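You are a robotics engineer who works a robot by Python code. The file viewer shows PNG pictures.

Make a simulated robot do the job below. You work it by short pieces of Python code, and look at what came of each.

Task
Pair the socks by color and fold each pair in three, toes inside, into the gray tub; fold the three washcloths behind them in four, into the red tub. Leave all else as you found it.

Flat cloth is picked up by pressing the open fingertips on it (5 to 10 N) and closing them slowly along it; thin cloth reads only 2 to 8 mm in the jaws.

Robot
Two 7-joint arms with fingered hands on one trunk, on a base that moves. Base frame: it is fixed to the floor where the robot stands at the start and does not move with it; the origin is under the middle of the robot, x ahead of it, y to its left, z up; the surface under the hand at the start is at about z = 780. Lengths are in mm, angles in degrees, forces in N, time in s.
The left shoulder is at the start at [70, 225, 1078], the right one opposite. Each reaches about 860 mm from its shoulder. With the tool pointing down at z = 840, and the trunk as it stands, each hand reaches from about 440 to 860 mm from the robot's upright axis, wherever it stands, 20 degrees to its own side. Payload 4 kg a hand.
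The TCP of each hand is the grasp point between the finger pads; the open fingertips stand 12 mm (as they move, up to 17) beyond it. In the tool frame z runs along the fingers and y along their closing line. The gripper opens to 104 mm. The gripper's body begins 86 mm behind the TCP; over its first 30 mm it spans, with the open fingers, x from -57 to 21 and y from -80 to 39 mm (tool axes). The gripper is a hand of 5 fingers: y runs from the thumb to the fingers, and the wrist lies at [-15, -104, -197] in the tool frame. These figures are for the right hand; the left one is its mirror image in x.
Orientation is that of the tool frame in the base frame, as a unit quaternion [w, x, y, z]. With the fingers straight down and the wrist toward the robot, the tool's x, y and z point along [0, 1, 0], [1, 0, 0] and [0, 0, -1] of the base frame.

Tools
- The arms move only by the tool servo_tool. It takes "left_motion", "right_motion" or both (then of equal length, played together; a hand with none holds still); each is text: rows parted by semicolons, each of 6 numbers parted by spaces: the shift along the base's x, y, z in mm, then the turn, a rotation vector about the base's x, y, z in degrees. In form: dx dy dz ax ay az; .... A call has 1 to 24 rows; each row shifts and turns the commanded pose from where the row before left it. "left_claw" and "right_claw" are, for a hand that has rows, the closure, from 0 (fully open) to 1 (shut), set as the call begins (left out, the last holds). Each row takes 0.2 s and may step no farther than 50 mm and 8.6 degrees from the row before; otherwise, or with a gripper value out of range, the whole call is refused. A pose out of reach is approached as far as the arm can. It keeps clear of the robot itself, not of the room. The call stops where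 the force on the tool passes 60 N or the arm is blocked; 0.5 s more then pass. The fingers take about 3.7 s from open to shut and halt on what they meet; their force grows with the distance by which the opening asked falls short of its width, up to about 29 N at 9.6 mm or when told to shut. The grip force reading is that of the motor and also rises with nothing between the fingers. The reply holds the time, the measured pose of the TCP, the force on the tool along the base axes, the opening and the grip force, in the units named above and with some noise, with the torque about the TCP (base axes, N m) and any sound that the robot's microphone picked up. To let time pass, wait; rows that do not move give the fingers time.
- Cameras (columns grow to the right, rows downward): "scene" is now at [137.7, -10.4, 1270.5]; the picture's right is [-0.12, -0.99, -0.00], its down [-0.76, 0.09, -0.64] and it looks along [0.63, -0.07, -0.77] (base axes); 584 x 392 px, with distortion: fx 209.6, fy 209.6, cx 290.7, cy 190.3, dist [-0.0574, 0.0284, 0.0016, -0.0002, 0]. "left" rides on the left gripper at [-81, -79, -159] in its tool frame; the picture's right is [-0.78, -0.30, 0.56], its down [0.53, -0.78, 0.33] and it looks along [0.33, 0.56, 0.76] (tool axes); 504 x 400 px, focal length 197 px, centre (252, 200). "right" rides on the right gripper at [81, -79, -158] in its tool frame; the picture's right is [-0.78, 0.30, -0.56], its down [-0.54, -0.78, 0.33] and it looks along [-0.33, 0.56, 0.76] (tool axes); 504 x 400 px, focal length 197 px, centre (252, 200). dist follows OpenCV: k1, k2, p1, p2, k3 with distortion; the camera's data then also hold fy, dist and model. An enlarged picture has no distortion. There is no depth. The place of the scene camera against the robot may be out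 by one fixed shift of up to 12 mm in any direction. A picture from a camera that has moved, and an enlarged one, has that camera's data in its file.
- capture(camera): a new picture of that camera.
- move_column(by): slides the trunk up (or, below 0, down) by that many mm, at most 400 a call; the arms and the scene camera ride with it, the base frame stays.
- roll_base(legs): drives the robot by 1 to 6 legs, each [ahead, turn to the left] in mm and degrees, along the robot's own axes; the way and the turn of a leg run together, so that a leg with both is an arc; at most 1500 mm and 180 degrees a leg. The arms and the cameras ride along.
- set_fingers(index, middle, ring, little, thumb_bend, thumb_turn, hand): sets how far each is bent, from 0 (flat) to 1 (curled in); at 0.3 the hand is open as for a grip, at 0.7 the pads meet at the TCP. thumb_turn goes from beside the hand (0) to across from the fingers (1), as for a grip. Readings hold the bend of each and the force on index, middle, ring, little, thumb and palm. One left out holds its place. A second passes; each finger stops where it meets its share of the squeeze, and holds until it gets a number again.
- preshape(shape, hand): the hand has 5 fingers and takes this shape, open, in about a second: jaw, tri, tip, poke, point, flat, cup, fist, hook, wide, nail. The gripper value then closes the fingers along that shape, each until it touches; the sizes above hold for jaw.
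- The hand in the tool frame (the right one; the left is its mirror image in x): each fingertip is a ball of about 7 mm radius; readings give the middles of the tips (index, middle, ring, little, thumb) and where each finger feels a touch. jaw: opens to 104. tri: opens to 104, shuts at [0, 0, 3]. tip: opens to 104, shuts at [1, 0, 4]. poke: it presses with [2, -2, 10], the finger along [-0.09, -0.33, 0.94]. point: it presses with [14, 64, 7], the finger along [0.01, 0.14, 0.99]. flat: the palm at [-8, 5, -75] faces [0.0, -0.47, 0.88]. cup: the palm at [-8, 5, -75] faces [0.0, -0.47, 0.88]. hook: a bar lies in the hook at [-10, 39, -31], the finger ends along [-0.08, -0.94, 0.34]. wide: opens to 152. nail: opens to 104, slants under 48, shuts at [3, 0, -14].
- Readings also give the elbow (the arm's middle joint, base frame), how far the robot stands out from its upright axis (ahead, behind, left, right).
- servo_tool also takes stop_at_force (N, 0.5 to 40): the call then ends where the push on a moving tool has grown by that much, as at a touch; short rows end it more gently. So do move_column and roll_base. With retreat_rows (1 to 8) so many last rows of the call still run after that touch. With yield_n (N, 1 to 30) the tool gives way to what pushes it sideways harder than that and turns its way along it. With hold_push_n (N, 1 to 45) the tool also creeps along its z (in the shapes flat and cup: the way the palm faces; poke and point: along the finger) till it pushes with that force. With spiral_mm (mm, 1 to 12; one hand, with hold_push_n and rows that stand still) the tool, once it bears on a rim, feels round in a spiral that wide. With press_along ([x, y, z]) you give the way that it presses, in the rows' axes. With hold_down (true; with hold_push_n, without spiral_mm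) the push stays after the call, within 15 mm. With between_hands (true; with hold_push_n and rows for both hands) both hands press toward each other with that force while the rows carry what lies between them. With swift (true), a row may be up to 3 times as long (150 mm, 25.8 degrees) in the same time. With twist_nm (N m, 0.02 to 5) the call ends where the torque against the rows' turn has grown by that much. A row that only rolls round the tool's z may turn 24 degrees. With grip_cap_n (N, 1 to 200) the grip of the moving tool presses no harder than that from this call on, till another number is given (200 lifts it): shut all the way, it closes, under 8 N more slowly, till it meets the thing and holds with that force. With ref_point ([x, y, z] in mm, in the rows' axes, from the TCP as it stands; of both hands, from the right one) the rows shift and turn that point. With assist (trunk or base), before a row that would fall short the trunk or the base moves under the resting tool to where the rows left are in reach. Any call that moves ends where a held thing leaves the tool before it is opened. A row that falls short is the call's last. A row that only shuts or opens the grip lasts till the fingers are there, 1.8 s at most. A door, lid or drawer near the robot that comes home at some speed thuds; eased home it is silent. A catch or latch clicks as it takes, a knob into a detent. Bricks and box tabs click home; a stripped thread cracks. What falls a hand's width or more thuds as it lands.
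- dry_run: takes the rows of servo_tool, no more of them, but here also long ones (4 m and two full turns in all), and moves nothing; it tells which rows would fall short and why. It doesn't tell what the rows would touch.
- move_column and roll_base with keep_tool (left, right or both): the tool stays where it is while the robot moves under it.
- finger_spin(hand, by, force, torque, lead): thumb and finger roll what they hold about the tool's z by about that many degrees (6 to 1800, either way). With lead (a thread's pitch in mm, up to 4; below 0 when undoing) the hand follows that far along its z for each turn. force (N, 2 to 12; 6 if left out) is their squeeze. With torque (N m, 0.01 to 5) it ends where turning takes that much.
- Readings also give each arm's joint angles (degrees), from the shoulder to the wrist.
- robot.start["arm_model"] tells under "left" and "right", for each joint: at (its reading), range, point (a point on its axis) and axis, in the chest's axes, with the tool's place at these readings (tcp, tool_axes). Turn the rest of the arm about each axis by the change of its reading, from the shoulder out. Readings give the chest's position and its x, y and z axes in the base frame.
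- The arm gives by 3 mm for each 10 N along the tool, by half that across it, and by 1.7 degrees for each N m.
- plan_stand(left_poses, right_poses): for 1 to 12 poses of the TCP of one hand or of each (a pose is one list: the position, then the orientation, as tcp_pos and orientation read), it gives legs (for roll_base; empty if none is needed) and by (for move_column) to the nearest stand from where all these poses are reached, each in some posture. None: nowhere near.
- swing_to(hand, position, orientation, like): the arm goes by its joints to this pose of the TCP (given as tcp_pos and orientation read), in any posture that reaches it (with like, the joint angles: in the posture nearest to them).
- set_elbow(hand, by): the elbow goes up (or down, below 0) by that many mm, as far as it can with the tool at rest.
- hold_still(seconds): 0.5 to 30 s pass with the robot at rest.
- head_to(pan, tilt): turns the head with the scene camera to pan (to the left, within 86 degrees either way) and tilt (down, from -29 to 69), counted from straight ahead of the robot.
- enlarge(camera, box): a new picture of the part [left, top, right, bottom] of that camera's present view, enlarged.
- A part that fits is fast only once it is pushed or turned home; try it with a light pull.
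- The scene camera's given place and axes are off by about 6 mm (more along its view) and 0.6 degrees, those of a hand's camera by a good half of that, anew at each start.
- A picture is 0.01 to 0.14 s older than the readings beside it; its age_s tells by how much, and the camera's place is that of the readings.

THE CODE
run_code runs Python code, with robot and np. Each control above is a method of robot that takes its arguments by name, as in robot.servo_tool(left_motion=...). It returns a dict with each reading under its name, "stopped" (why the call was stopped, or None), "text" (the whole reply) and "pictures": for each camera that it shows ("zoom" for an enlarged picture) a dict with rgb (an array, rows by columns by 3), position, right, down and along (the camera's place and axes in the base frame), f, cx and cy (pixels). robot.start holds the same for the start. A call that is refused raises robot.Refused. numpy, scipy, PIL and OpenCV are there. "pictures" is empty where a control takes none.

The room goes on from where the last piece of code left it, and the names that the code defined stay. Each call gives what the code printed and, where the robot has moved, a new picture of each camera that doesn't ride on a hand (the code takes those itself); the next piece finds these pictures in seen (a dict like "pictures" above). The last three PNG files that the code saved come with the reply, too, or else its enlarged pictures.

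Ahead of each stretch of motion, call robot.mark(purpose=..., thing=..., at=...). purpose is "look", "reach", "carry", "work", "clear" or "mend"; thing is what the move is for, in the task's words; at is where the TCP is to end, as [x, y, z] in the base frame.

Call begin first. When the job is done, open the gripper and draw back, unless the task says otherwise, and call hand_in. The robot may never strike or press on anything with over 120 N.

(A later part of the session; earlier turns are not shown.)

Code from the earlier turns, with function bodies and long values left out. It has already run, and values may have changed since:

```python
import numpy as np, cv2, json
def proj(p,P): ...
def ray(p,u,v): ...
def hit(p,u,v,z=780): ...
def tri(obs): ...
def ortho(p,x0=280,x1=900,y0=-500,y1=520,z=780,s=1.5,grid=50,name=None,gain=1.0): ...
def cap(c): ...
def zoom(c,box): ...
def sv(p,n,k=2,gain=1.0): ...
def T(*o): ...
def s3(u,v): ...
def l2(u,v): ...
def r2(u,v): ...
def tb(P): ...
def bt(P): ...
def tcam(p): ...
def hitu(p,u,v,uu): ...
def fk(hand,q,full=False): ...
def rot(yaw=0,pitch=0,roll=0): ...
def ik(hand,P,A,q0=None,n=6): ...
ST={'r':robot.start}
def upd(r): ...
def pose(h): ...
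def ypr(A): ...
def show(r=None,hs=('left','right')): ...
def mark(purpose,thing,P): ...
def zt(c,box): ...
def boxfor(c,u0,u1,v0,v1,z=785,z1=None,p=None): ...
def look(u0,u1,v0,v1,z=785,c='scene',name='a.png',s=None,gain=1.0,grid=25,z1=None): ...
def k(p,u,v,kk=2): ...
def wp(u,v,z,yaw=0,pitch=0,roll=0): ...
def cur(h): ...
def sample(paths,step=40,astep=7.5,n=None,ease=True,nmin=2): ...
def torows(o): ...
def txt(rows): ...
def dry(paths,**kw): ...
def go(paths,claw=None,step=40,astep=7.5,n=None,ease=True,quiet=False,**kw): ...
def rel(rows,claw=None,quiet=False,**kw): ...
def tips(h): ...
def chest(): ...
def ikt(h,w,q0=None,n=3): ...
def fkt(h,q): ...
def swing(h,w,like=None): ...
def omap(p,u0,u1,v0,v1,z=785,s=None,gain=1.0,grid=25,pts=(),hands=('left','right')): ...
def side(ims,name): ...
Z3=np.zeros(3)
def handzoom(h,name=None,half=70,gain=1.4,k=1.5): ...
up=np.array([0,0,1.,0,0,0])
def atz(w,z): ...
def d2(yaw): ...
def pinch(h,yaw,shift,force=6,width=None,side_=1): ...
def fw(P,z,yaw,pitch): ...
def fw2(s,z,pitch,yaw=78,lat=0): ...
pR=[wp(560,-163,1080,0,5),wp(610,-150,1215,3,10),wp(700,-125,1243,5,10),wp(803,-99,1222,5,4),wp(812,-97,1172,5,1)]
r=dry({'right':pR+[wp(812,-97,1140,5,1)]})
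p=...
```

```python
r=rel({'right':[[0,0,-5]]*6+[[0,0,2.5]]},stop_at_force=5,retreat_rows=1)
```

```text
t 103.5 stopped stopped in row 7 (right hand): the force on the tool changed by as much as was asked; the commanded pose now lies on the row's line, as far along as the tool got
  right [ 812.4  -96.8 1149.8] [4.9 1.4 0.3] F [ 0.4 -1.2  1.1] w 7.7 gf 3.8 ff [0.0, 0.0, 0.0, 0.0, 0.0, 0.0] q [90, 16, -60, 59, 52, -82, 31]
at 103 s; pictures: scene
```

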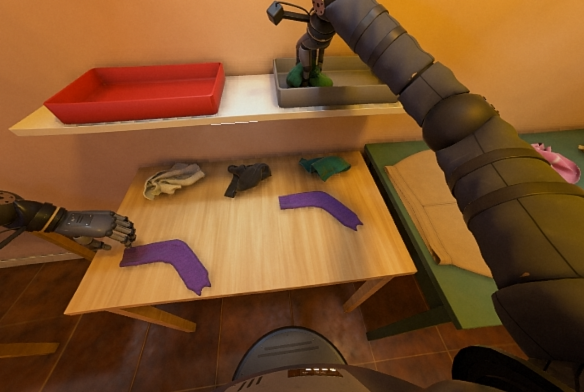

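```python
mark('clear','green socks',[805,-97,1225])
r=rel({'right':[[0,0,0.4]]*13+[[0,0,12],[0,0,25],[-3,0,25],[-6,0,12]]},claw={'right':0.2},grip_cap_n=200)
handzoom('right','c.png',half=130,k=2)
p=zt('scene',[265,40,365,110]); sv(p,'a.png',gain=1.3)
```

```text
t 108.0 stopped None
  right [ 803.   -97.1 1227.6] [4.9 1.  0.3] F [ 0.1  1.6 -0.4] w 85.1 gf 0.1 ff [0.1, 0.0, 0.1, 0.1, 0.1, 0.0] q [98, 13, -57, 52, 54, -88, 27]
at 108 s; pictures: scene, c.png, a.png
```

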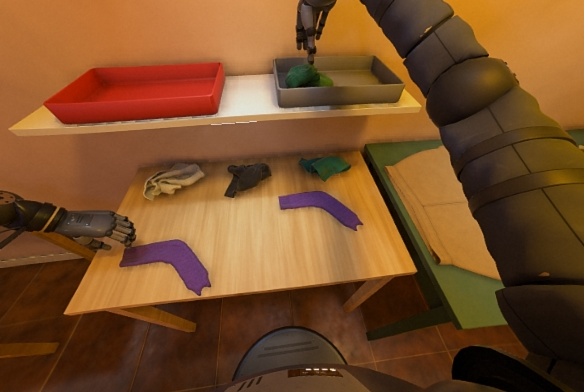

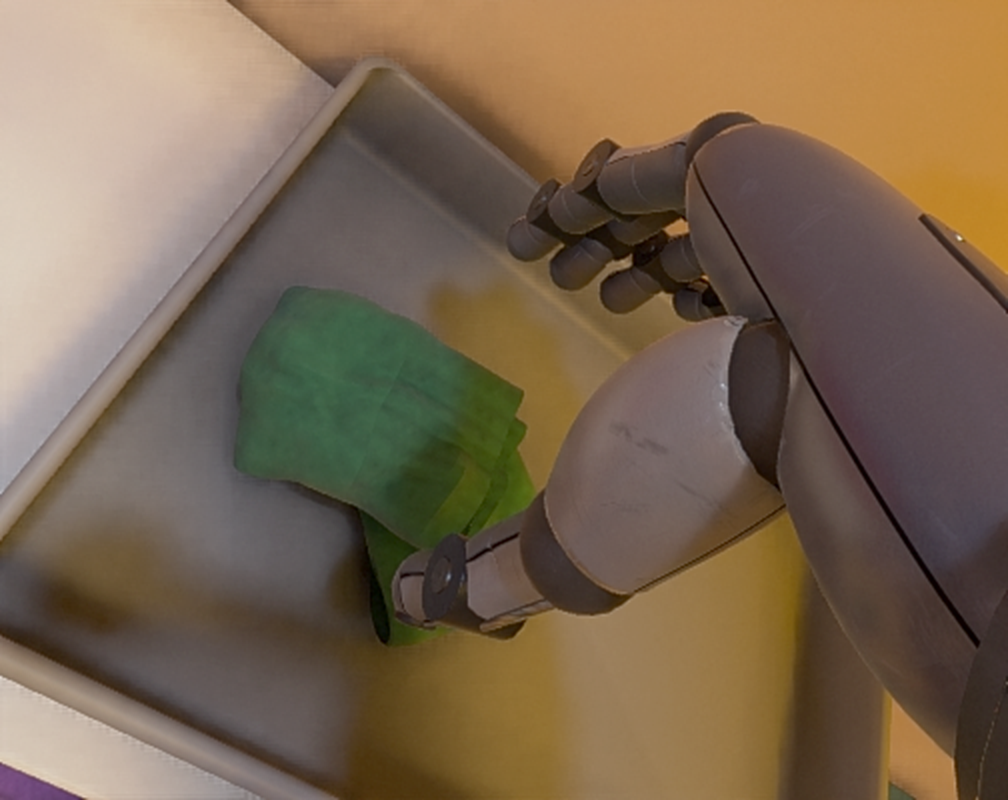

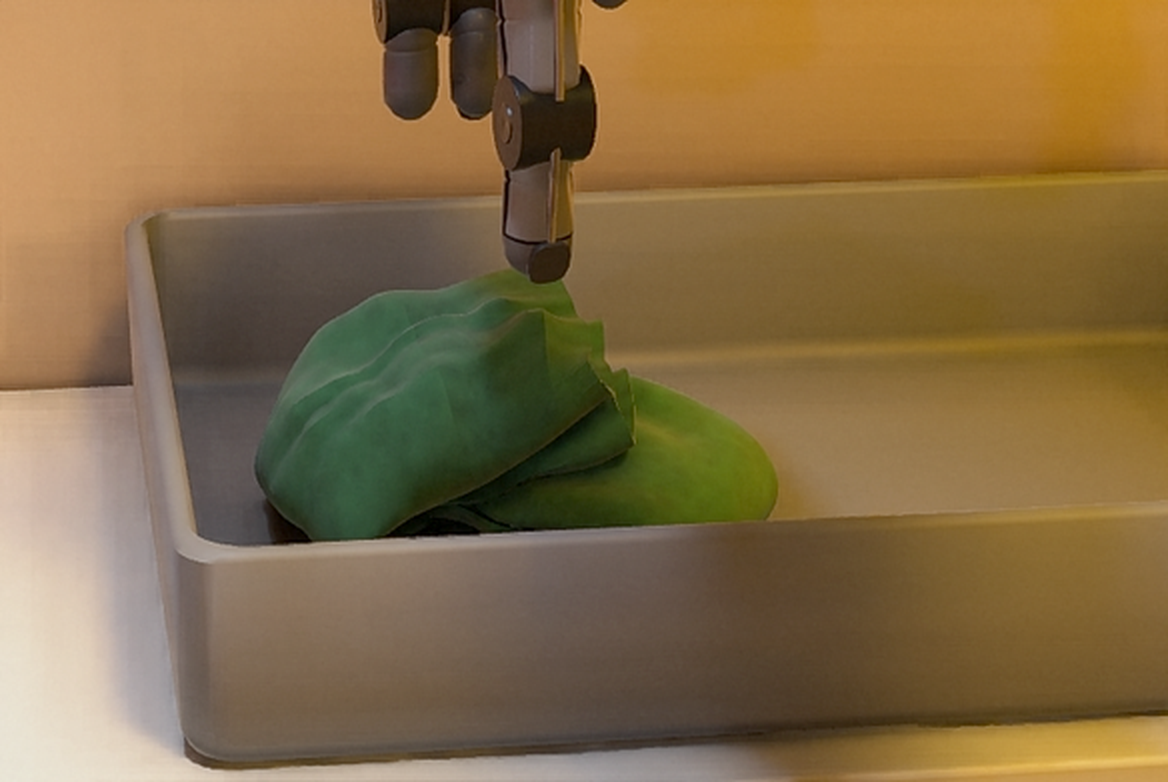

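```python
pr=zt('right',[140,130,360,350]); side([omap(pr,730,890,-190,-30,1165,gain=1.3,hands=['right'])],'b.png')
mark('work','green socks',[810,-100,1156])
go({'right':[wp(808,-99,1215,5,1),wp(810,-100,1200,5,1)]},claw={'right':0.72},n=7)
r=rel({'right':[[0,0,-12],[0,0,-12],[0,0,-10],[0,0,-7],[0,0,-3],[0,0,0]]})
p=zt('scene',[265,40,365,110]); a=sv(p,'a.png',gain=1.3,k=1.5)
mark('clear','green socks',[790,-97,1228])
r=rel({'right':[[0,0,8],[0,0,20],[-5,0,28],[-15,0,16]]})
p=zt('scene',[265,40,365,110]); b=sv(p,'a.png',gain=1.3,k=1.5); side([a,b],'a.png')
handzoom('right','c.png',half=130,k=2)
```

```text
t 109.7 stopped None
  right [ 810.5 -100.  1199.8] [ 4.9  0.8 -0.1] F [-0.1 -0.9 -0.2] w 27.8 gf 0.1 ff [0.0, 0.0, 0.0, 0.0, 0.0, 0.0] q [95, 13, -57, 53, 53, -86, 27]
t 111.1 stopped None
  right [ 810.   -99.9 1157.3] [ 4.9  0.9 -0.2] F [ 1.5 -0.7  3.2] w 27.8 gf 0.0 ff [0.0, 0.0, 0.1, 0.0, 0.0, 0.0] q [90, 16, -59, 58, 53, -84, 30]
t 113.2 stopped None
  right [ 790.7  -99.5 1229.1] [ 4.9  0.8 -0.1] F [ 0.4  1.8 -0.4] w 28.2 gf 0.1 ff [0.0, 0.0, 0.0, 0.1, 0.0, 0.0] q [97, 15, -57, 57, 54, -90, 29]
at 113 s; pictures: scene, b.png, a.png, c.png
```

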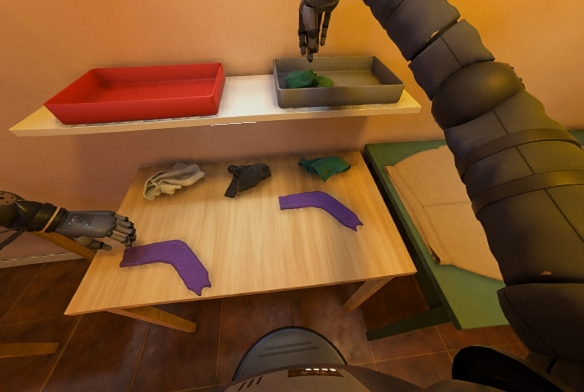

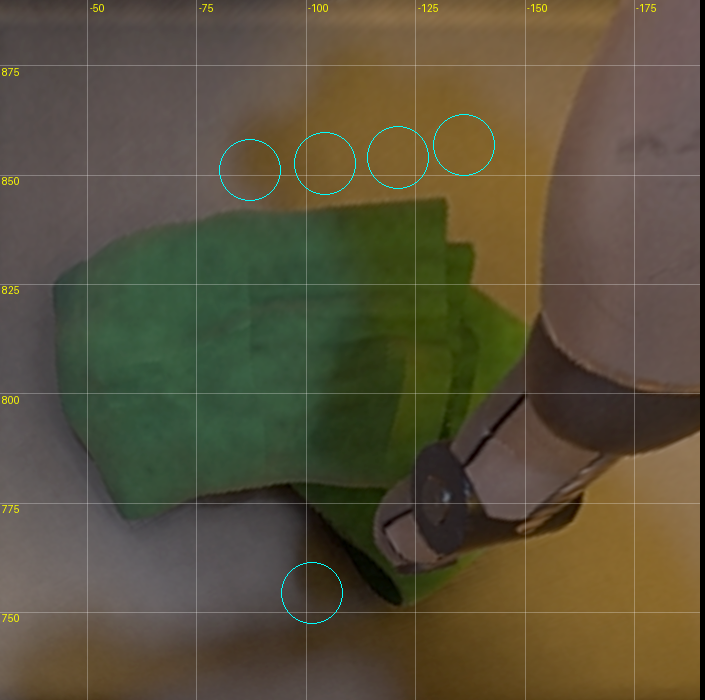

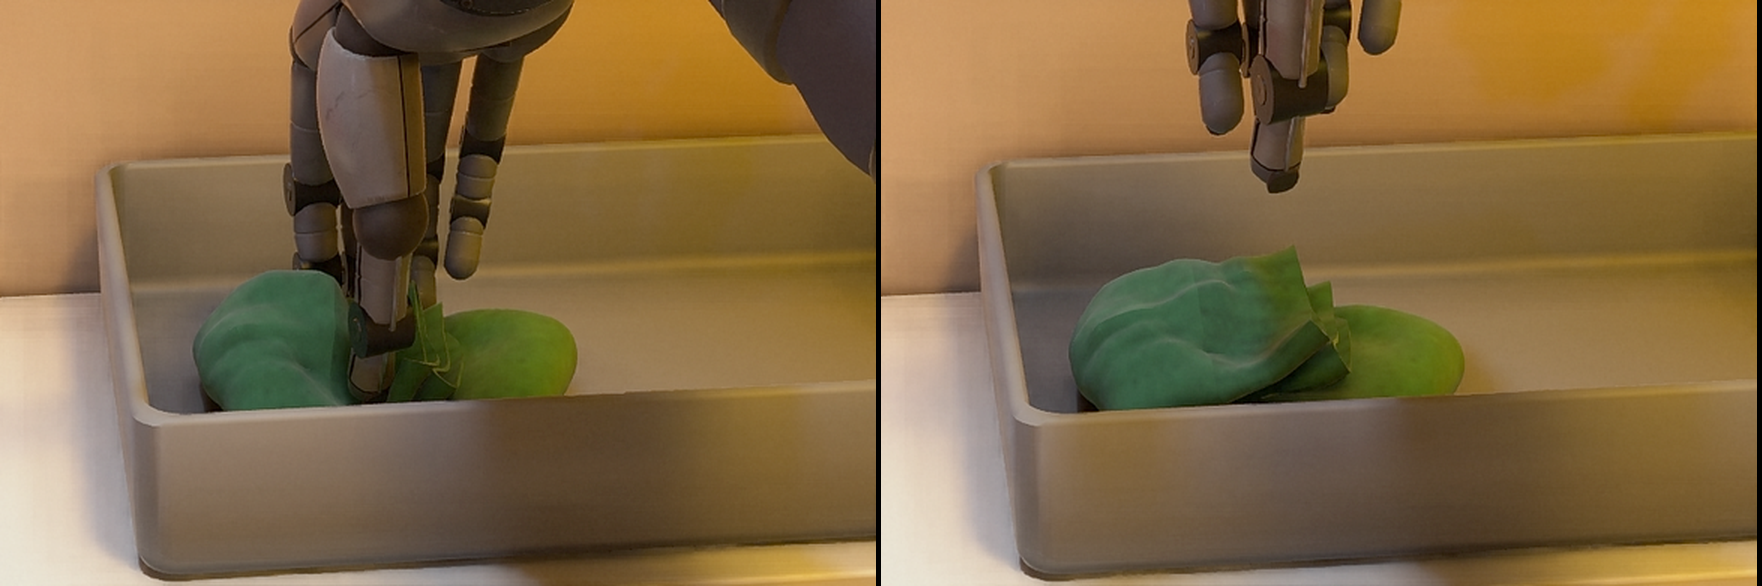

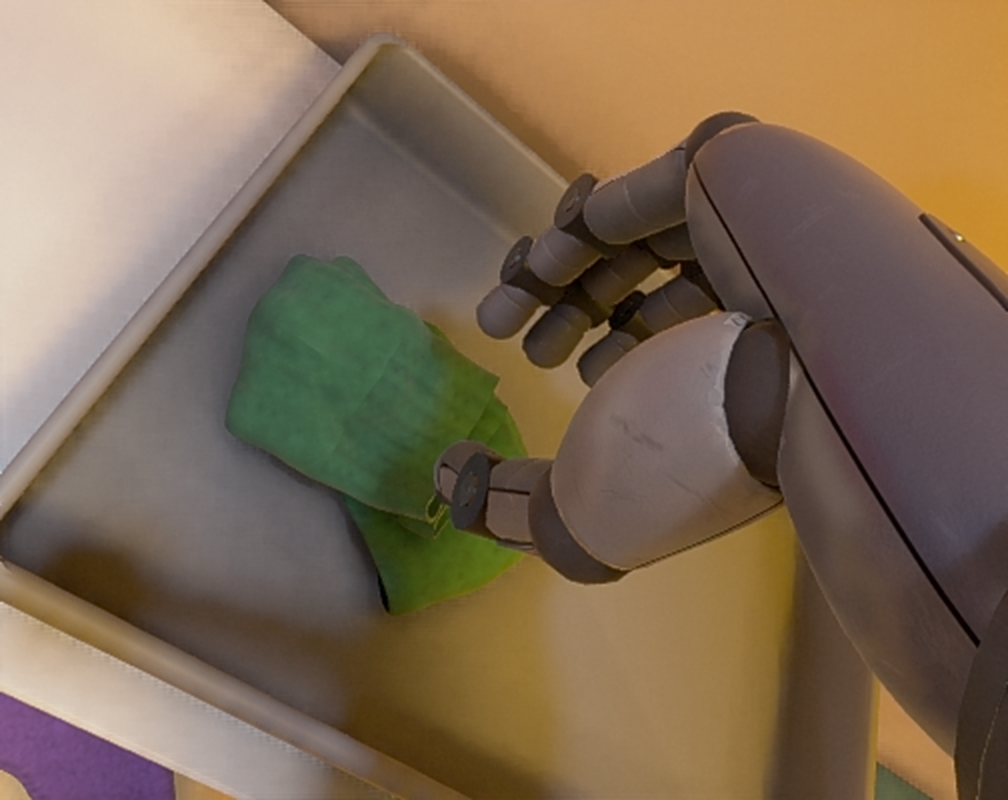

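```python
pl=zt('left',[150,120,380,380]); side([omap(pl,450,590,400,540,788,gain=1.3,hands=['left'])],'b.png')
pR=[wp(690,-85,1238,8,8),wp(590,-40,1195,15,10),wp(490,130,980,32,4),wp(425,238,850,42,1),wp(419,246,812,42,1)]
L=cur('left'); LT=wp(514,462,815,-84,1)
pL=[L+(LT-L)*f for f in (.1,.2,.5,.85,1)]
r=dry({'left':pL,'right':pR})
if 'would fall short' not in r['text']:
    mark('reach','purple sock',[419,246,795])
    go({'left':pL,'right':pR},claw={'left':0.73,'right':0.73},step=44)
    pl=zt('left',[170,130,350,330]); pr=zt('right',[170,130,350,330])
    side([omap(pl,460,580,410,530,787,gain=1.3,hands=['left']),omap(pr,360,480,180,300,784,gain=1.3,hands=['right'])],'a.png')
```

```text
20 rows: every row is in reach
left fingertips at the last pose, as now bent (base frame): [[608.0, 283.0, 812.0], [625.0, 280.0, 812.0], [641.0, 277.0, 816.0], [656.0, 273.0, 828.0], [623.0, 336.0, 812.0]]
right fingertips at the last pose, as now bent (base frame): [[485.0, 140.0, 808.0], [494.0, 125.0, 808.0], [502.0, 110.0, 812.0], [509.0, 97.0, 824.0], [448.0, 115.0, 808.0]]
t 117.9 stopped None
  left [513.9 462.6 814.8] [-83.8   0.8  -0. ] F [ 0.2 -0.   1.6] w 29.1 gf 0.0 ff [0.0, 0.0, 0.0, 0.0, 0.0, 0.0] q [65, 74, -94, 74, 134, -64, -105]
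  right [419.1 245.3 811.7] [42.3  1.1 -0. ] F [ 0.1 -0.2  0.1] w 27.8 gf 0.1 ff [0.0, 0.0, 0.1, 0.0, 0.0, 0.1] q [48, -8, -93, 93, 16, -75, 61]
at 118 s; pictures: scene, b.png, a.png
```

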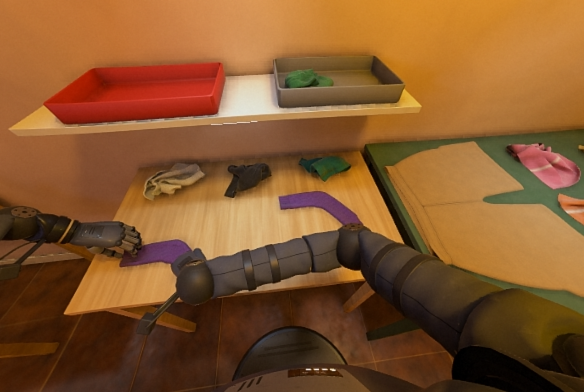

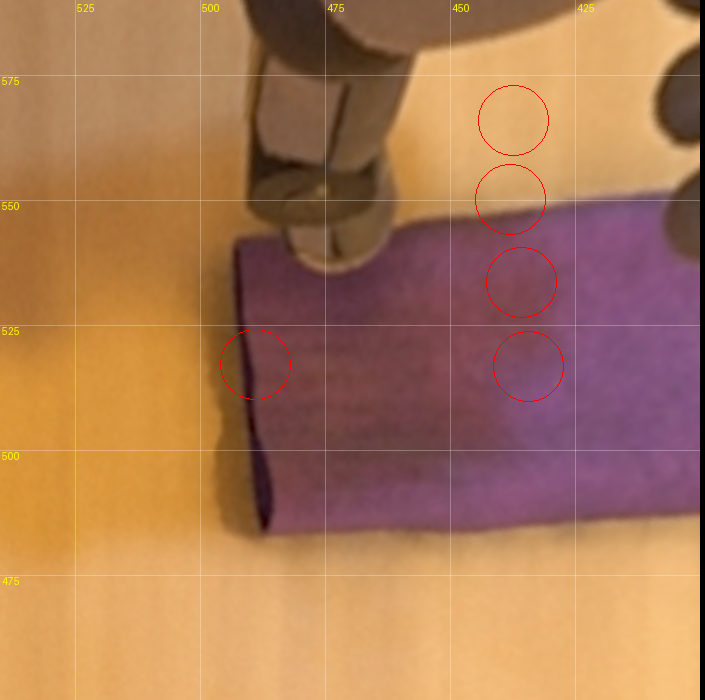

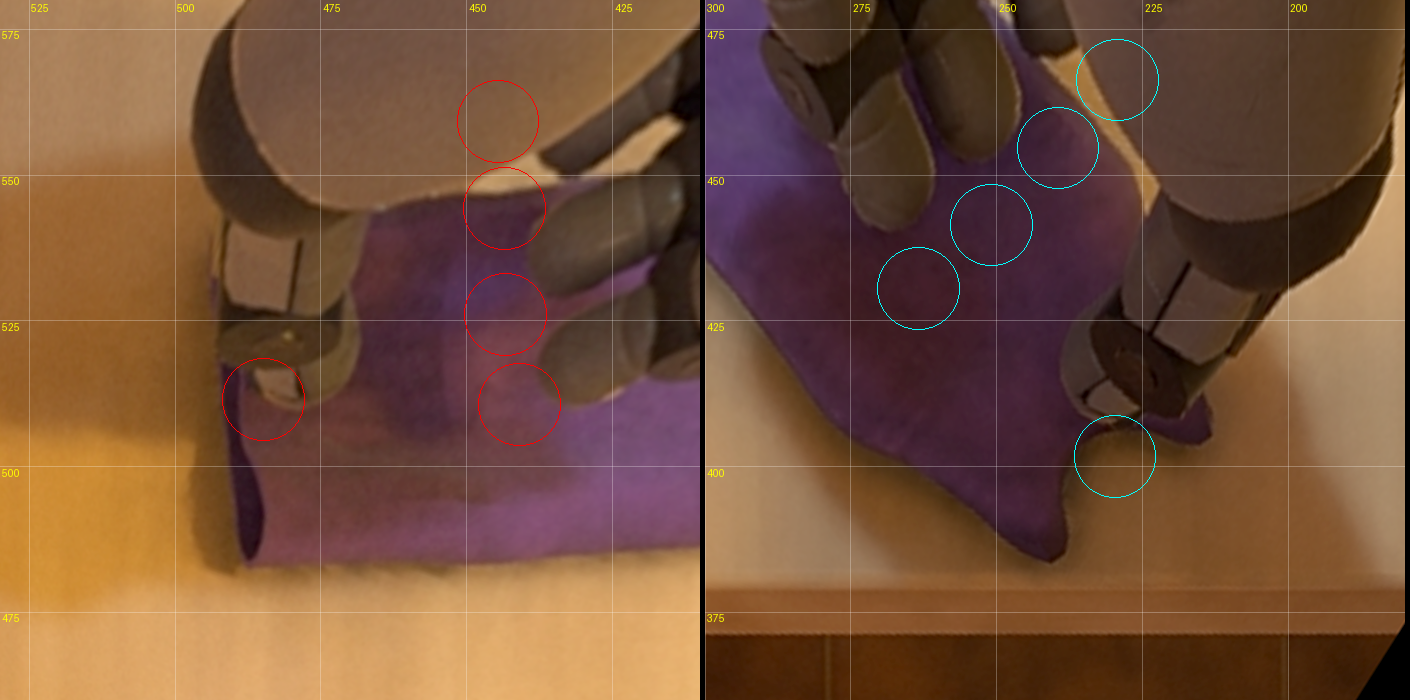

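```python
go({'left':[wp(509,462.5,794.5,-84,1)],'right':[wp(425,250.5,794.5,42,1)]},step=9)
r=rel({'left':[Z3]*3,'right':[Z3]*3},hold_push_n=6,quiet=True)
r=rel({'left':[d2(-84)*2.6]*5+[Z3]*3,'right':[d2(42)*2.6]*5+[Z3]*3},claw={'left':1,'right':1},hold_push_n=6)
side([handzoom('left'),handzoom('right')],'a.png')
TLp=wp(663.5,-46,801,-86.4,1); TRp=wp(585,-227,801,39.6,1); nrm=np.array([.917,-.398,0,0,0,0])
L=cur('left'); Rr=cur('right')
pL=[L+45*up+[8,-8,0,0,0,0], atz(L*.7+.3*(TLp+30*nrm),900), atz(TLp+30*nrm,885)]
pR=[Rr+45*up+[8,-6,0,0,0,0], atz(Rr*.7+.3*(TRp+30*nrm),900), atz(TRp+30*nrm,885)]
r=dry({'left':pL+[TLp],'right':pR+[TRp]})
```

```text
t 119.1 stopped None
  left [508.9 462.2 795.2] [-84.3   1.4  -0.2] F [-0.5 -0.2  0.7] w 29.1 gf 0.0 ff [0.1, 0.1, 0.0, 0.0, 0.0, 0.0] q [62, 72, -94, 72, 136, -63, -108]
  right [425.3 250.6 794.8] [41.7  1.  -0.1] F [1.  0.4 1.5] w 27.8 gf 0.1 ff [0.0, 0.0, 0.1, 0.0, 0.0, 0.1] q [46, -9, -92, 89, 14, -73, 60]
t 122.4 stopped None
  left [510.3 448.6 793.5] [-84.3   1.2  -0. ] F [0.1 1.8 5.5] w 0.0 gf 28.8 ff [0.0, 0.0, 0.0, 0.1, 0.0, 0.1] q [62, 72, -94, 74, 134, -61, -106]
  right [433.8 259.1 792.9] [41.9  1.1 -0.1] F [ 0.3 -1.3  4.3] w 0.0 gf 29.3 ff [0.0, 0.0, 0.0, 0.2, 0.0, 0.1] q [46, -10, -92, 86, 14, -71, 59]
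20 rows: every row is in reach
left fingertips at the last pose, as now bent (base frame): [[621.0, -225.0, 794.0], [640.0, -227.0, 795.0], [655.0, -227.0, 799.0], [669.0, -231.0, 811.0], [630.0, -215.0, 795.0]]
right fingertips at the last pose, as now bent (base frame): [[504.0, -367.0, 794.0], [510.0, -379.0, 794.0], [515.0, -400.0, 798.0], [523.0, -412.0, 810.0], [497.0, -377.0, 794.0]]
at 122 s; pictures: scene, left.png, right.png, a.png
```

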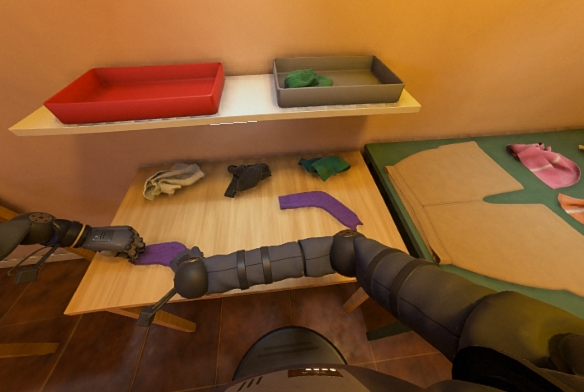

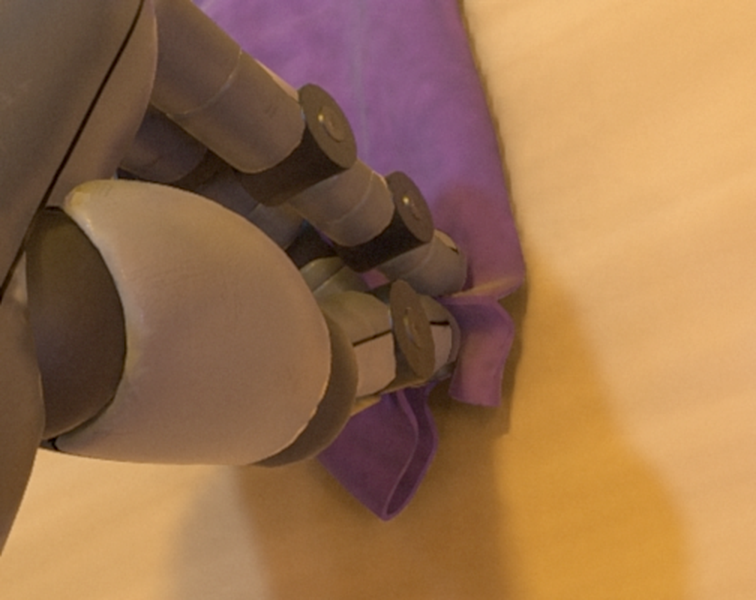

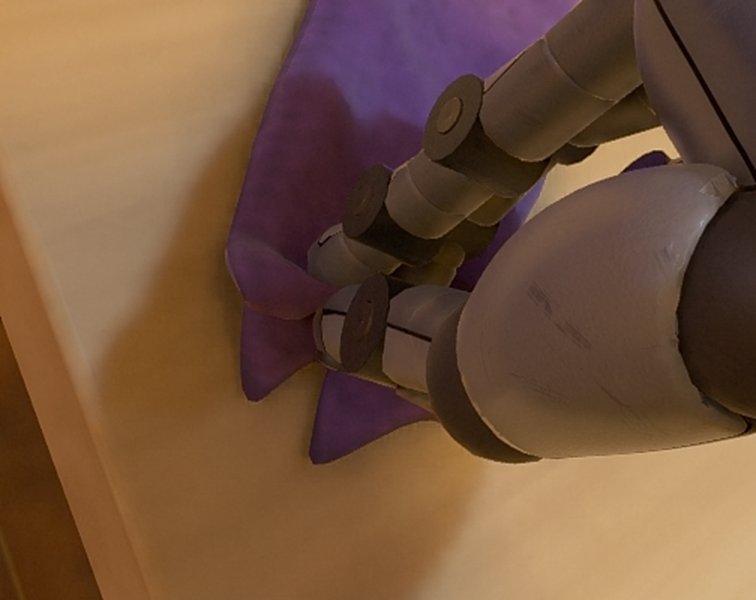

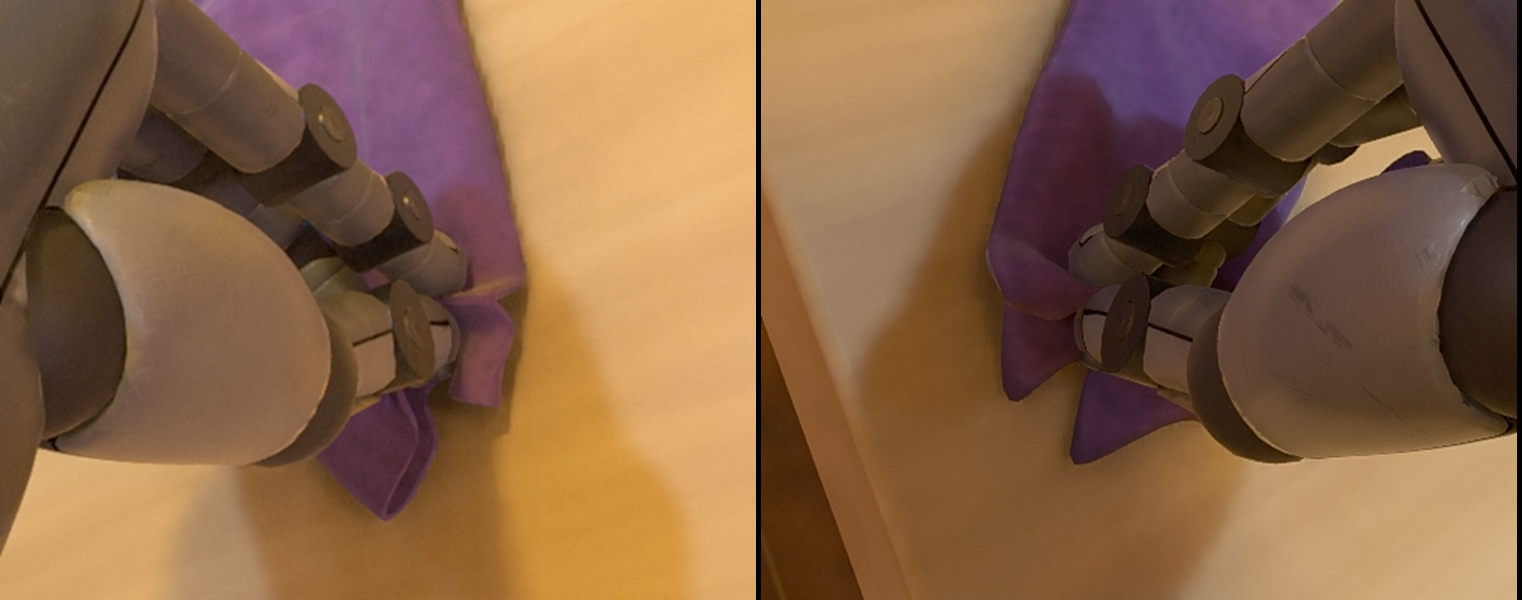

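```python
BOX={'shelf':([688,-405,1108],[960,600,1136]),'gray':([706,-345,1130],[920,-20,1188]),'red':([696,122,1130],[910,492,1188]),'wall':([935,-2000,0],[1200,2000,3000]),'table':([378,-398,740],[940,592,780])}
def dbox(P,b):
    lo,hi=np.array(b[0]),np.array(b[1]); return np.linalg.norm(np.maximum(np.maximum(lo-P,P-hi),0),axis=-1)
def spheres(h,w,elbow=None):
    A=rot(*w[3:]); s=1 if h=='right' else -1
    loc=[([-15*s,-104,-197],50),([-15*s,-71,-153],40),([-17*s,-30,-115],42),([-17*s,10,-90],40),([81*s,-79,-158],28),([-15*s,35,-50],30)]
    out=[(w[:3]+A@np.array(p),r_) for p,r_ in loc]
    if elbow is not None:
        for f in (.2,.4,.6,.8,1): out.append((out[0][0]*(1-f)+elbow*f,52))
    return out
def clear(paths,skip=(),**kw):
    o=sample(paths,**kw); res={}
    for h,ws in o.items():
        q=np.array(ST['r'][h+'_joint angles']); m={}
        for i,w in enumerate(ws):
            q,e,_=ikt(h,w,q,1); el=fkt(h,q)[2][3]
            for c,r_ in spheres(h,w,el):
                for n,b in BOX.items():
                    d=dbox(c,b)-r_
                    if d<m.get(n,(1e9,))[0]: m[n]=(round(float(d)),i)
        print(h,{n:v for n,v in m.items() if v[0]<70 and n not in skip})
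    if len(o)==2:
        print('hands',min((round(float(np.linalg.norm(c1-c2)-r1-r2)),i) for i,(a,b) in enumerate(zip(o['left'],o['right'])) for c1,r1 in spheres('left',a) for c2,r2 in spheres('right',b)))
rl=np.array([0,0,0,0,0,1.])
pL=[L+45*up+[8,-8,0,0,0,3], atz(L*.7+.3*(TLp+25*nrm),885)+12*rl, atz(TLp+25*nrm,868)+18*rl]
pR=[Rr+45*up+[8,-6,0,0,0,0], atz(Rr*.7+.3*(TRp+25*nrm),885), atz(TRp+25*nrm,868)]
dL=[atz(TLp+18*nrm,835)+9*rl,atz(TLp+3*nrm,812)+2*rl,TLp]; dR=[atz(TRp+18*nrm,835),atz(TRp+3*nrm,812),TRp]
clear({'left':pL+dL,'right':pR+dR}); r=dry({'left':pL+dL,'right':pR+dR})
```

```text
left {'shelf': (23, 16), 'red': (54, 14), 'table': (34, 0)}
right {'table': (34, 0)}
hands (84, 14)
20 rows: every row is in reach
left fingertips at the last pose, as now bent (base frame): [[621.0, -225.0, 794.0], [640.0, -228.0, 795.0], [655.0, -227.0, 799.0], [669.0, -232.0, 811.0], [630.0, -215.0, 795.0]]
right fingertips at the last pose, as now bent (base frame): [[504.0, -368.0, 794.0], [510.0, -379.0, 794.0], [515.0, -400.0, 798.0], [523.0, -413.0, 810.0], [497.0, -377.0, 794.0]]
at 122 s; pictures: scene
```

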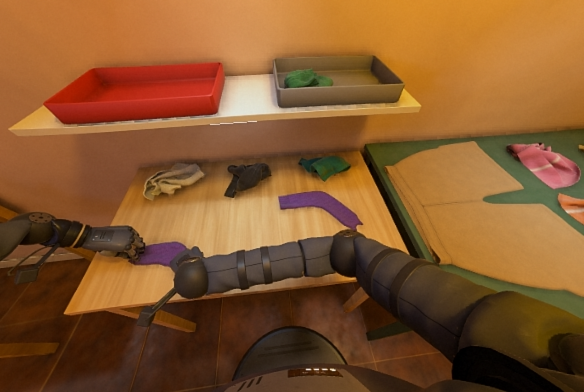

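```python
mark('carry','purple sock',TRp[:3])
go({'left':pL,'right':pR},step=34)
p=zt('scene',[250,150,400,250]); sv(p,'c.png'); sv(cap('right'),'b.png',gain=1.3); sv(cap('left'),'a.png',gain=1.3)
```

```text
t 127.1 stopped None
  left [686.5 -56.3 866. ] [-86.1   1.1  18. ] F [-0.7 -0.1  0.1] w 0.0 gf 29.2 ff [0.1, 0.0, 0.0, 0.0, 0.0, 0.0] q [76, 14, -96, 72, 85, -36, -36]
  right [ 608.5 -237.2  865.2] [39.8  0.8  0.1] F [ 0.4  1.7 -0.7] w 0.0 gf 28.9 ff [0.0, 0.0, 0.0, 0.0, 0.1, 0.1] q [59, 64, -77, 104, 72, -41, 2]
at 127 s; pictures: scene, c.png, b.png, a.png
```

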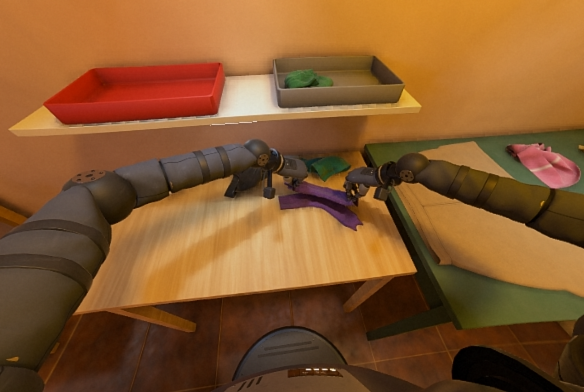

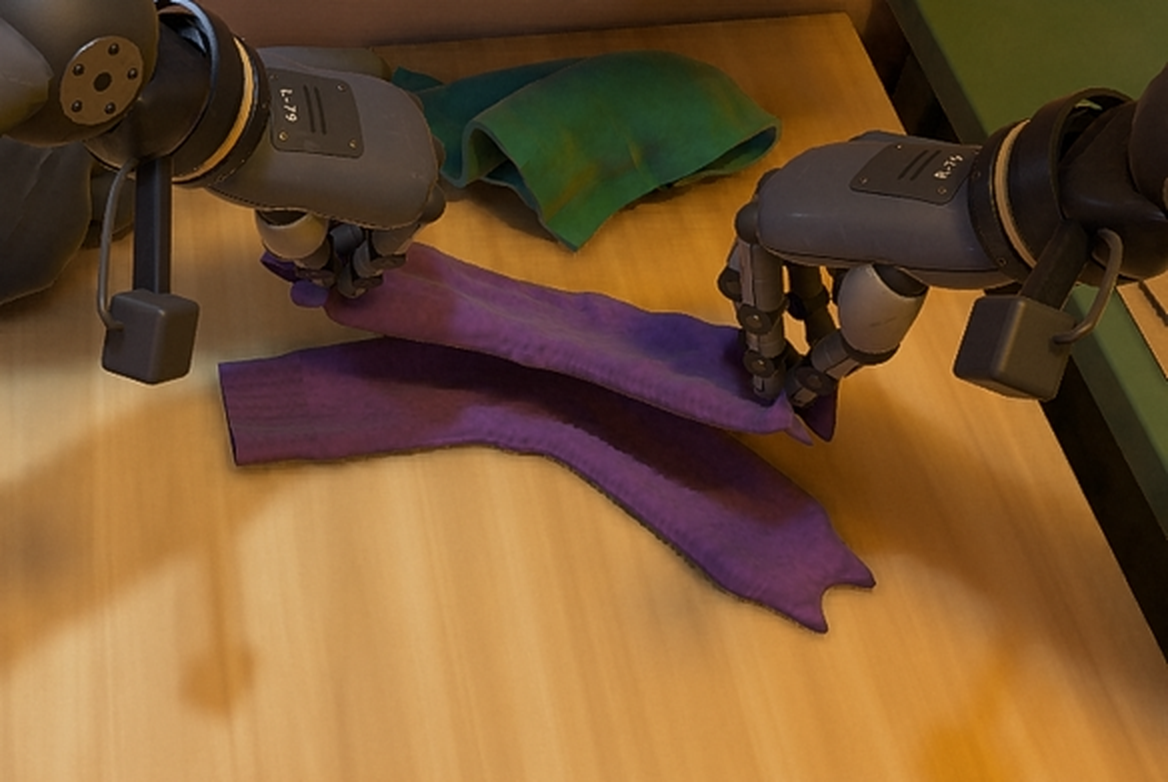

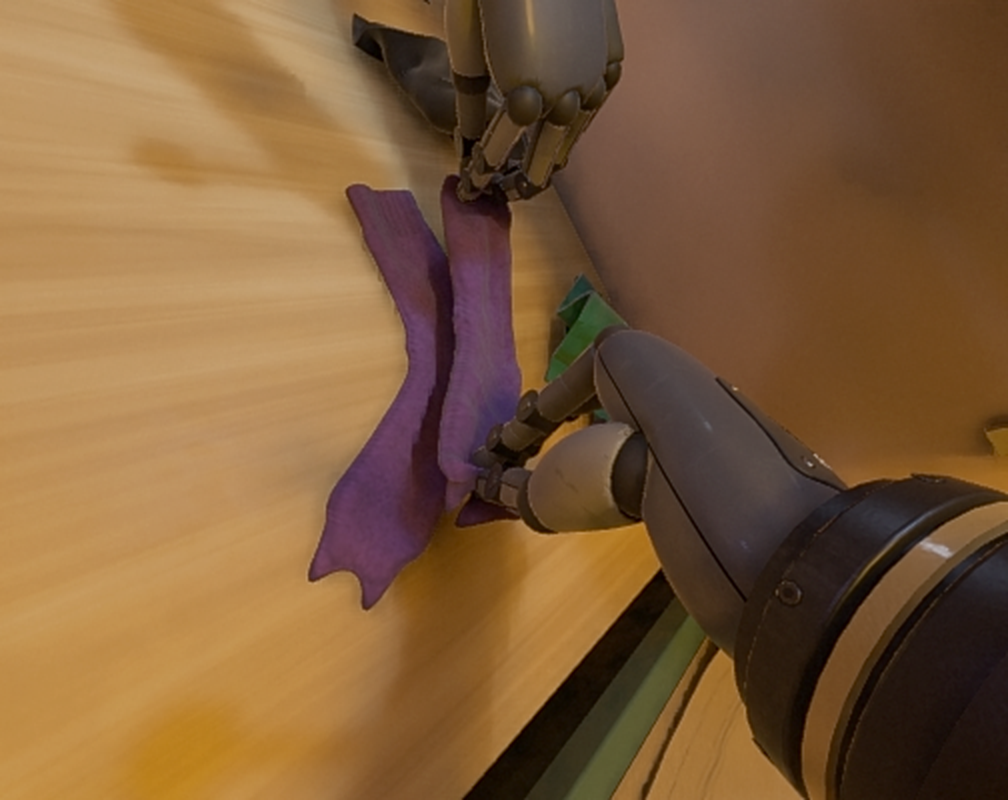

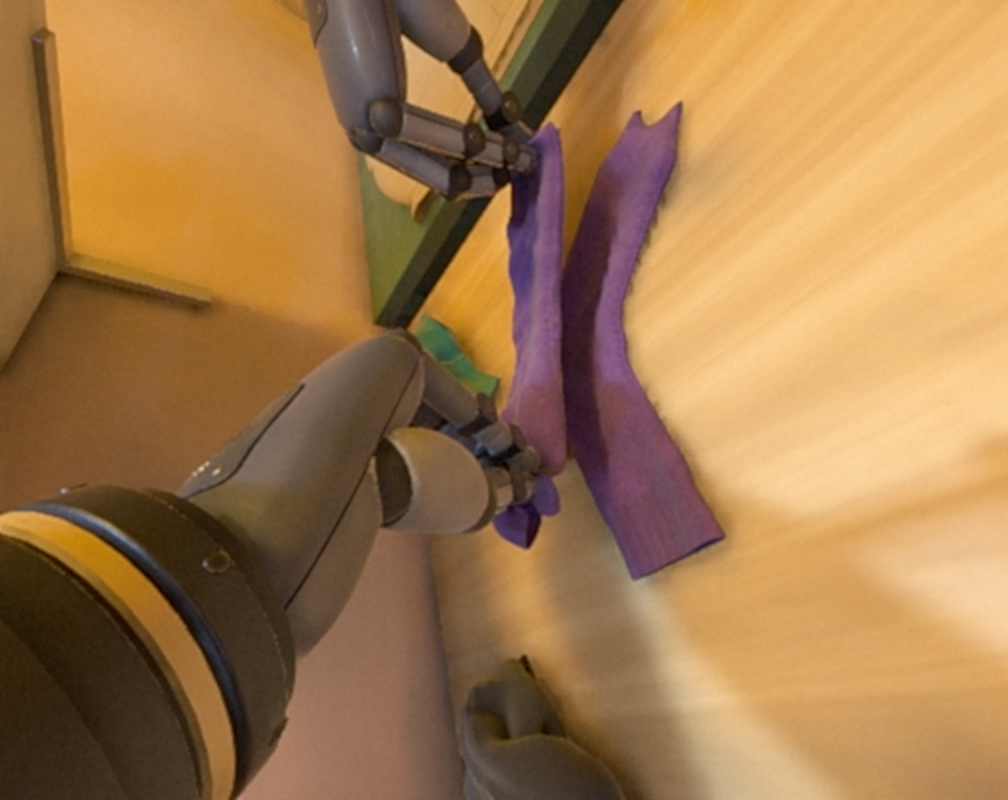

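```python
dL=[atz(TLp+24*nrm,842)+13*rl,atz(TLp+10*nrm,818)+5*rl,TLp]; dR=[atz(TRp+24*nrm,842),atz(TRp+10*nrm,818),TRp]
go({'left':dL,'right':dR},step=16)
p=zt('scene',[250,150,400,250]); sv(p,'c.png'); sv(cap('right'),'b.png',gain=1.3); sv(cap('left'),'a.png',gain=1.3)
```

```text
t 128.9 stopped None
  left [662.8 -45.8 801.2] [-86.6   1.1   0.2] F [-0.3  0.2  1.8] w 0.0 gf 28.9 ff [0.1, 0.0, 0.0, 0.1, 0.0, 0.0] q [67, 8, -89, 53, 105, -48, -56]
  right [ 584.6 -226.4  801.3] [39.3  1.1 -0.2] F [ 0.5 -0.5 -0.2] w 0.0 gf 29.5 ff [0.1, 0.0, 0.0, 0.1, 0.1, 0.0] q [50, 62, -79, 104, 60, -34, 8]
at 129 s; pictures: scene, c.png, b.png, a.png
```

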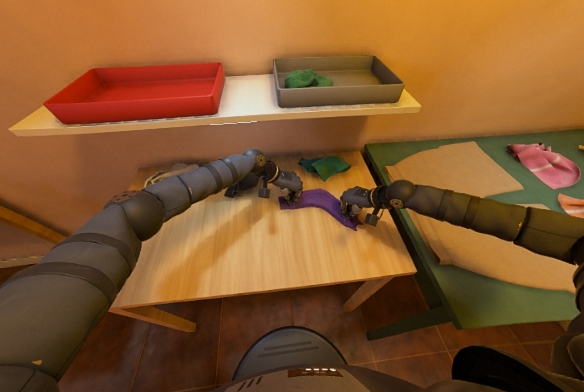

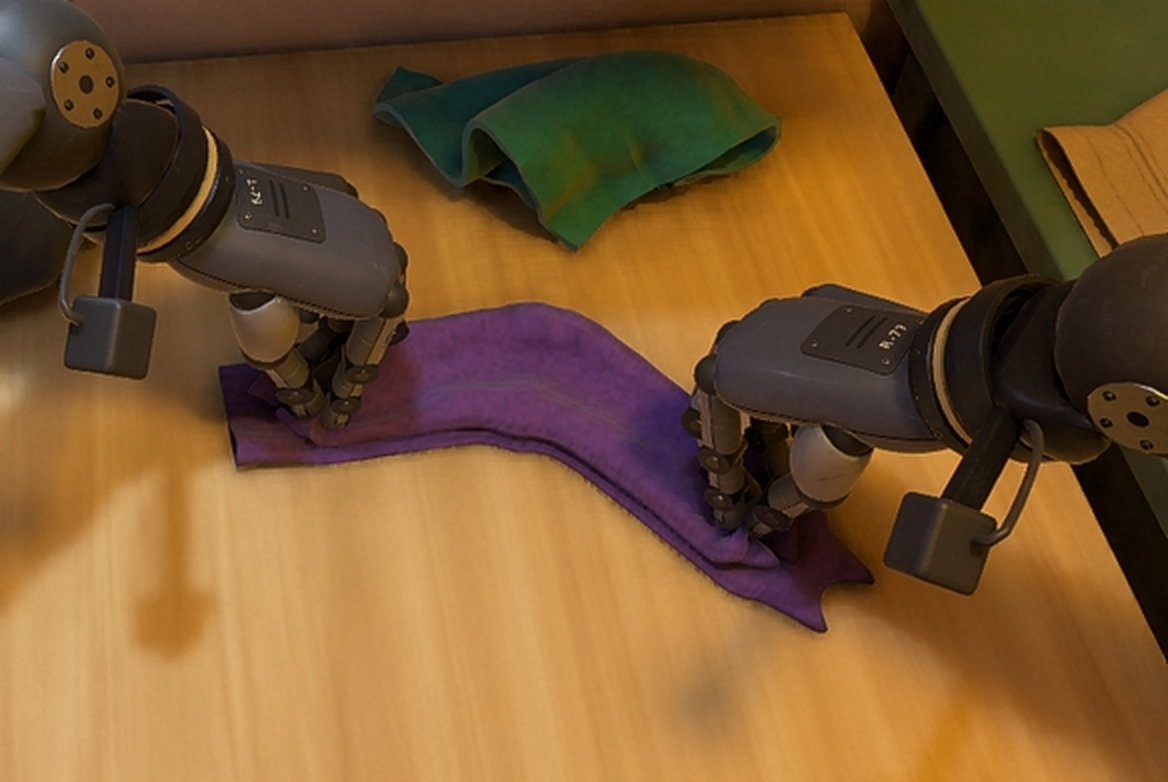

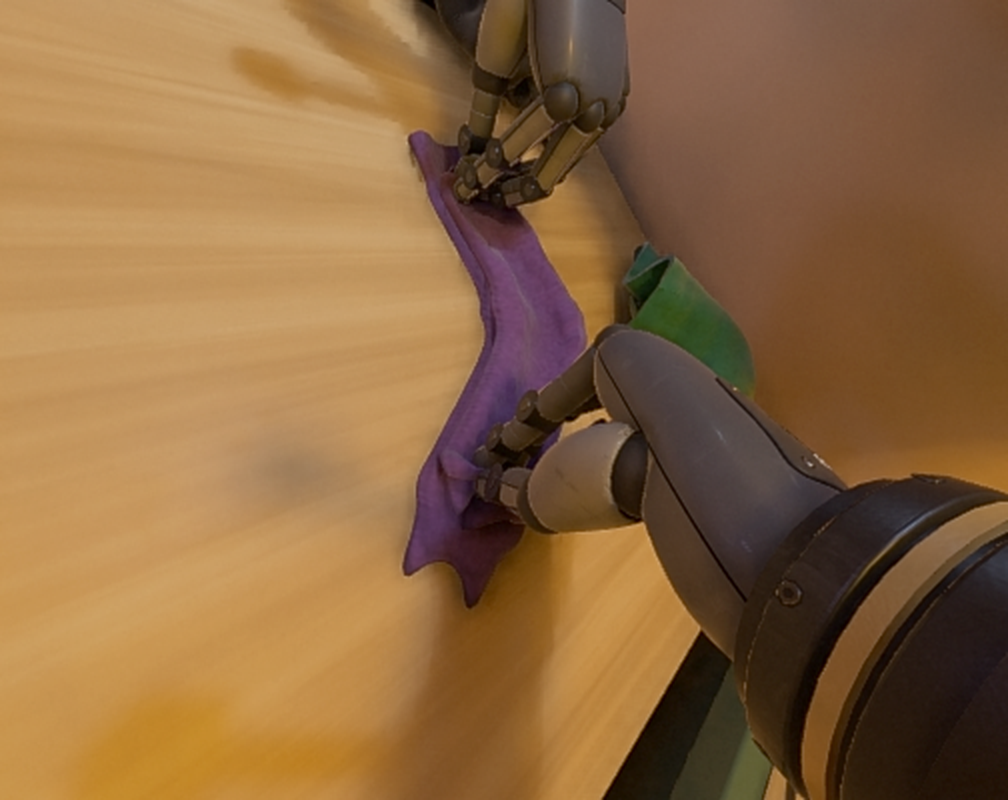

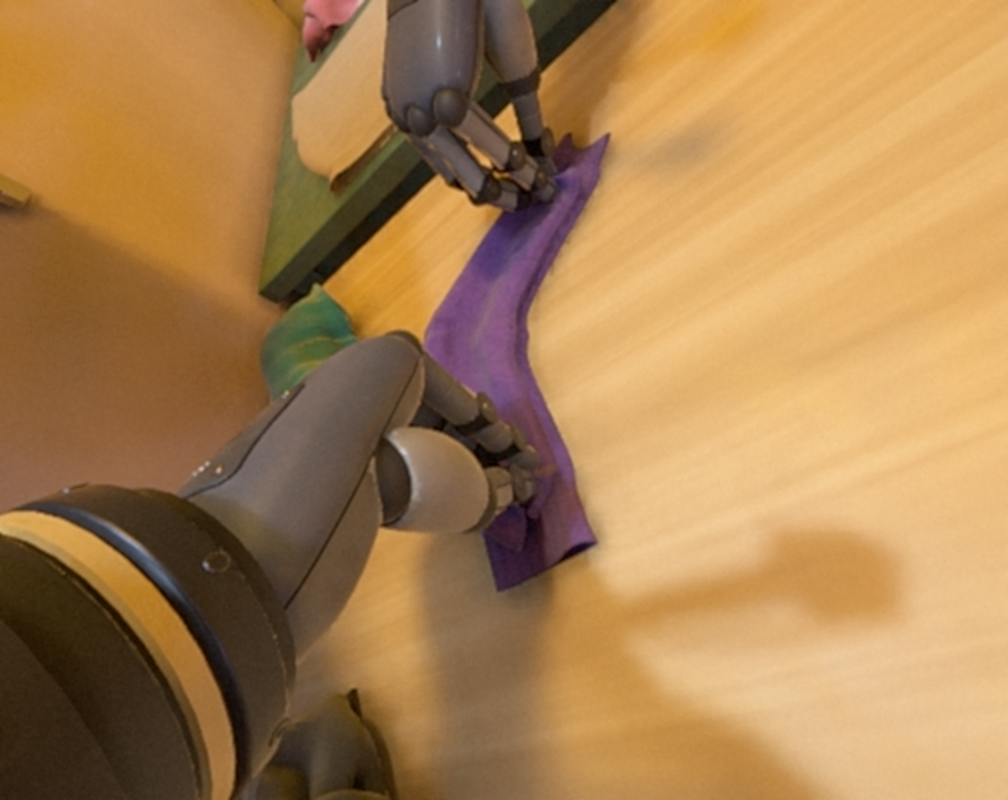

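```python
mark('clear','purple sock',[580,280,880])
r=rel({'left':[-d2(-86.4)*2.8+[0,0,-.5]]*6+[-d2(-86.4)*3],'right':[-d2(39.6)*2.8+[0,0,-.5]]*6+[-d2(39.6)*3]},claw={'left':0.65,'right':0.65})
Rr=cur('right'); L=cur('left')
go({'left':[L+[0,6,18,0,0,0],wp(630,90,860,-75,0,8),wp(580,280,880,-60,0,0)],'right':[Rr+[-2,-2,8,0,0,0],Rr+[-4,-4,16,0,0,0],Rr+[-6,-5,20,0,0,0]]},step=42)
pr=zt('right',[170,130,350,330]); ps=look(510,740,-310,20,z=787,name='a.png',gain=1.3)
side([omap(pr,510,630,-300,-180,785,gain=1.4,hands=['right']),omap(ps,510,630,-300,-180,785,gain=1.4,hands=['right'])],'b.png')
```

```text
t 130.7 stopped None
  left [662.9 -25.8 797.7] [-86.6   1.1   0.3] F [-0.9 -0.8  0.3] w 37.4 gf 0.1 ff [0.1, 0.0, 0.0, 0.0, 0.0, 0.0] q [67, 11, -89, 55, 105, -49, -57]
  right [ 569.3 -239.   798.3] [39.3  1.1 -0.2] F [0.4 0.7 0.8] w 35.8 gf 0.1 ff [0.0, 0.0, 0.0, 0.0, 0.0, 0.0] q [49, 65, -79, 106, 60, -32, 8]
t 133.2 stopped None
  left [579.2 280.  880.1] [-60.    0.1  -0.1] F [0.4 0.3 0.6] w 37.4 gf 0.0 ff [0.1, 0.1, 0.0, 0.0, 0.0, 0.0] q [75, 67, -94, 101, 103, -41, -37]
  right [ 564.  -243.9  818.4] [39.3  1.1 -0.2] F [ 0.1 -2.  -1.1] w 35.8 gf 0.0 ff [0.1, 0.1, 0.0, 0.0, 0.0, 0.0] q [50, 68, -78, 109, 62, -33, 8]
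at 133 s; pictures: scene, a.png, b.png
```

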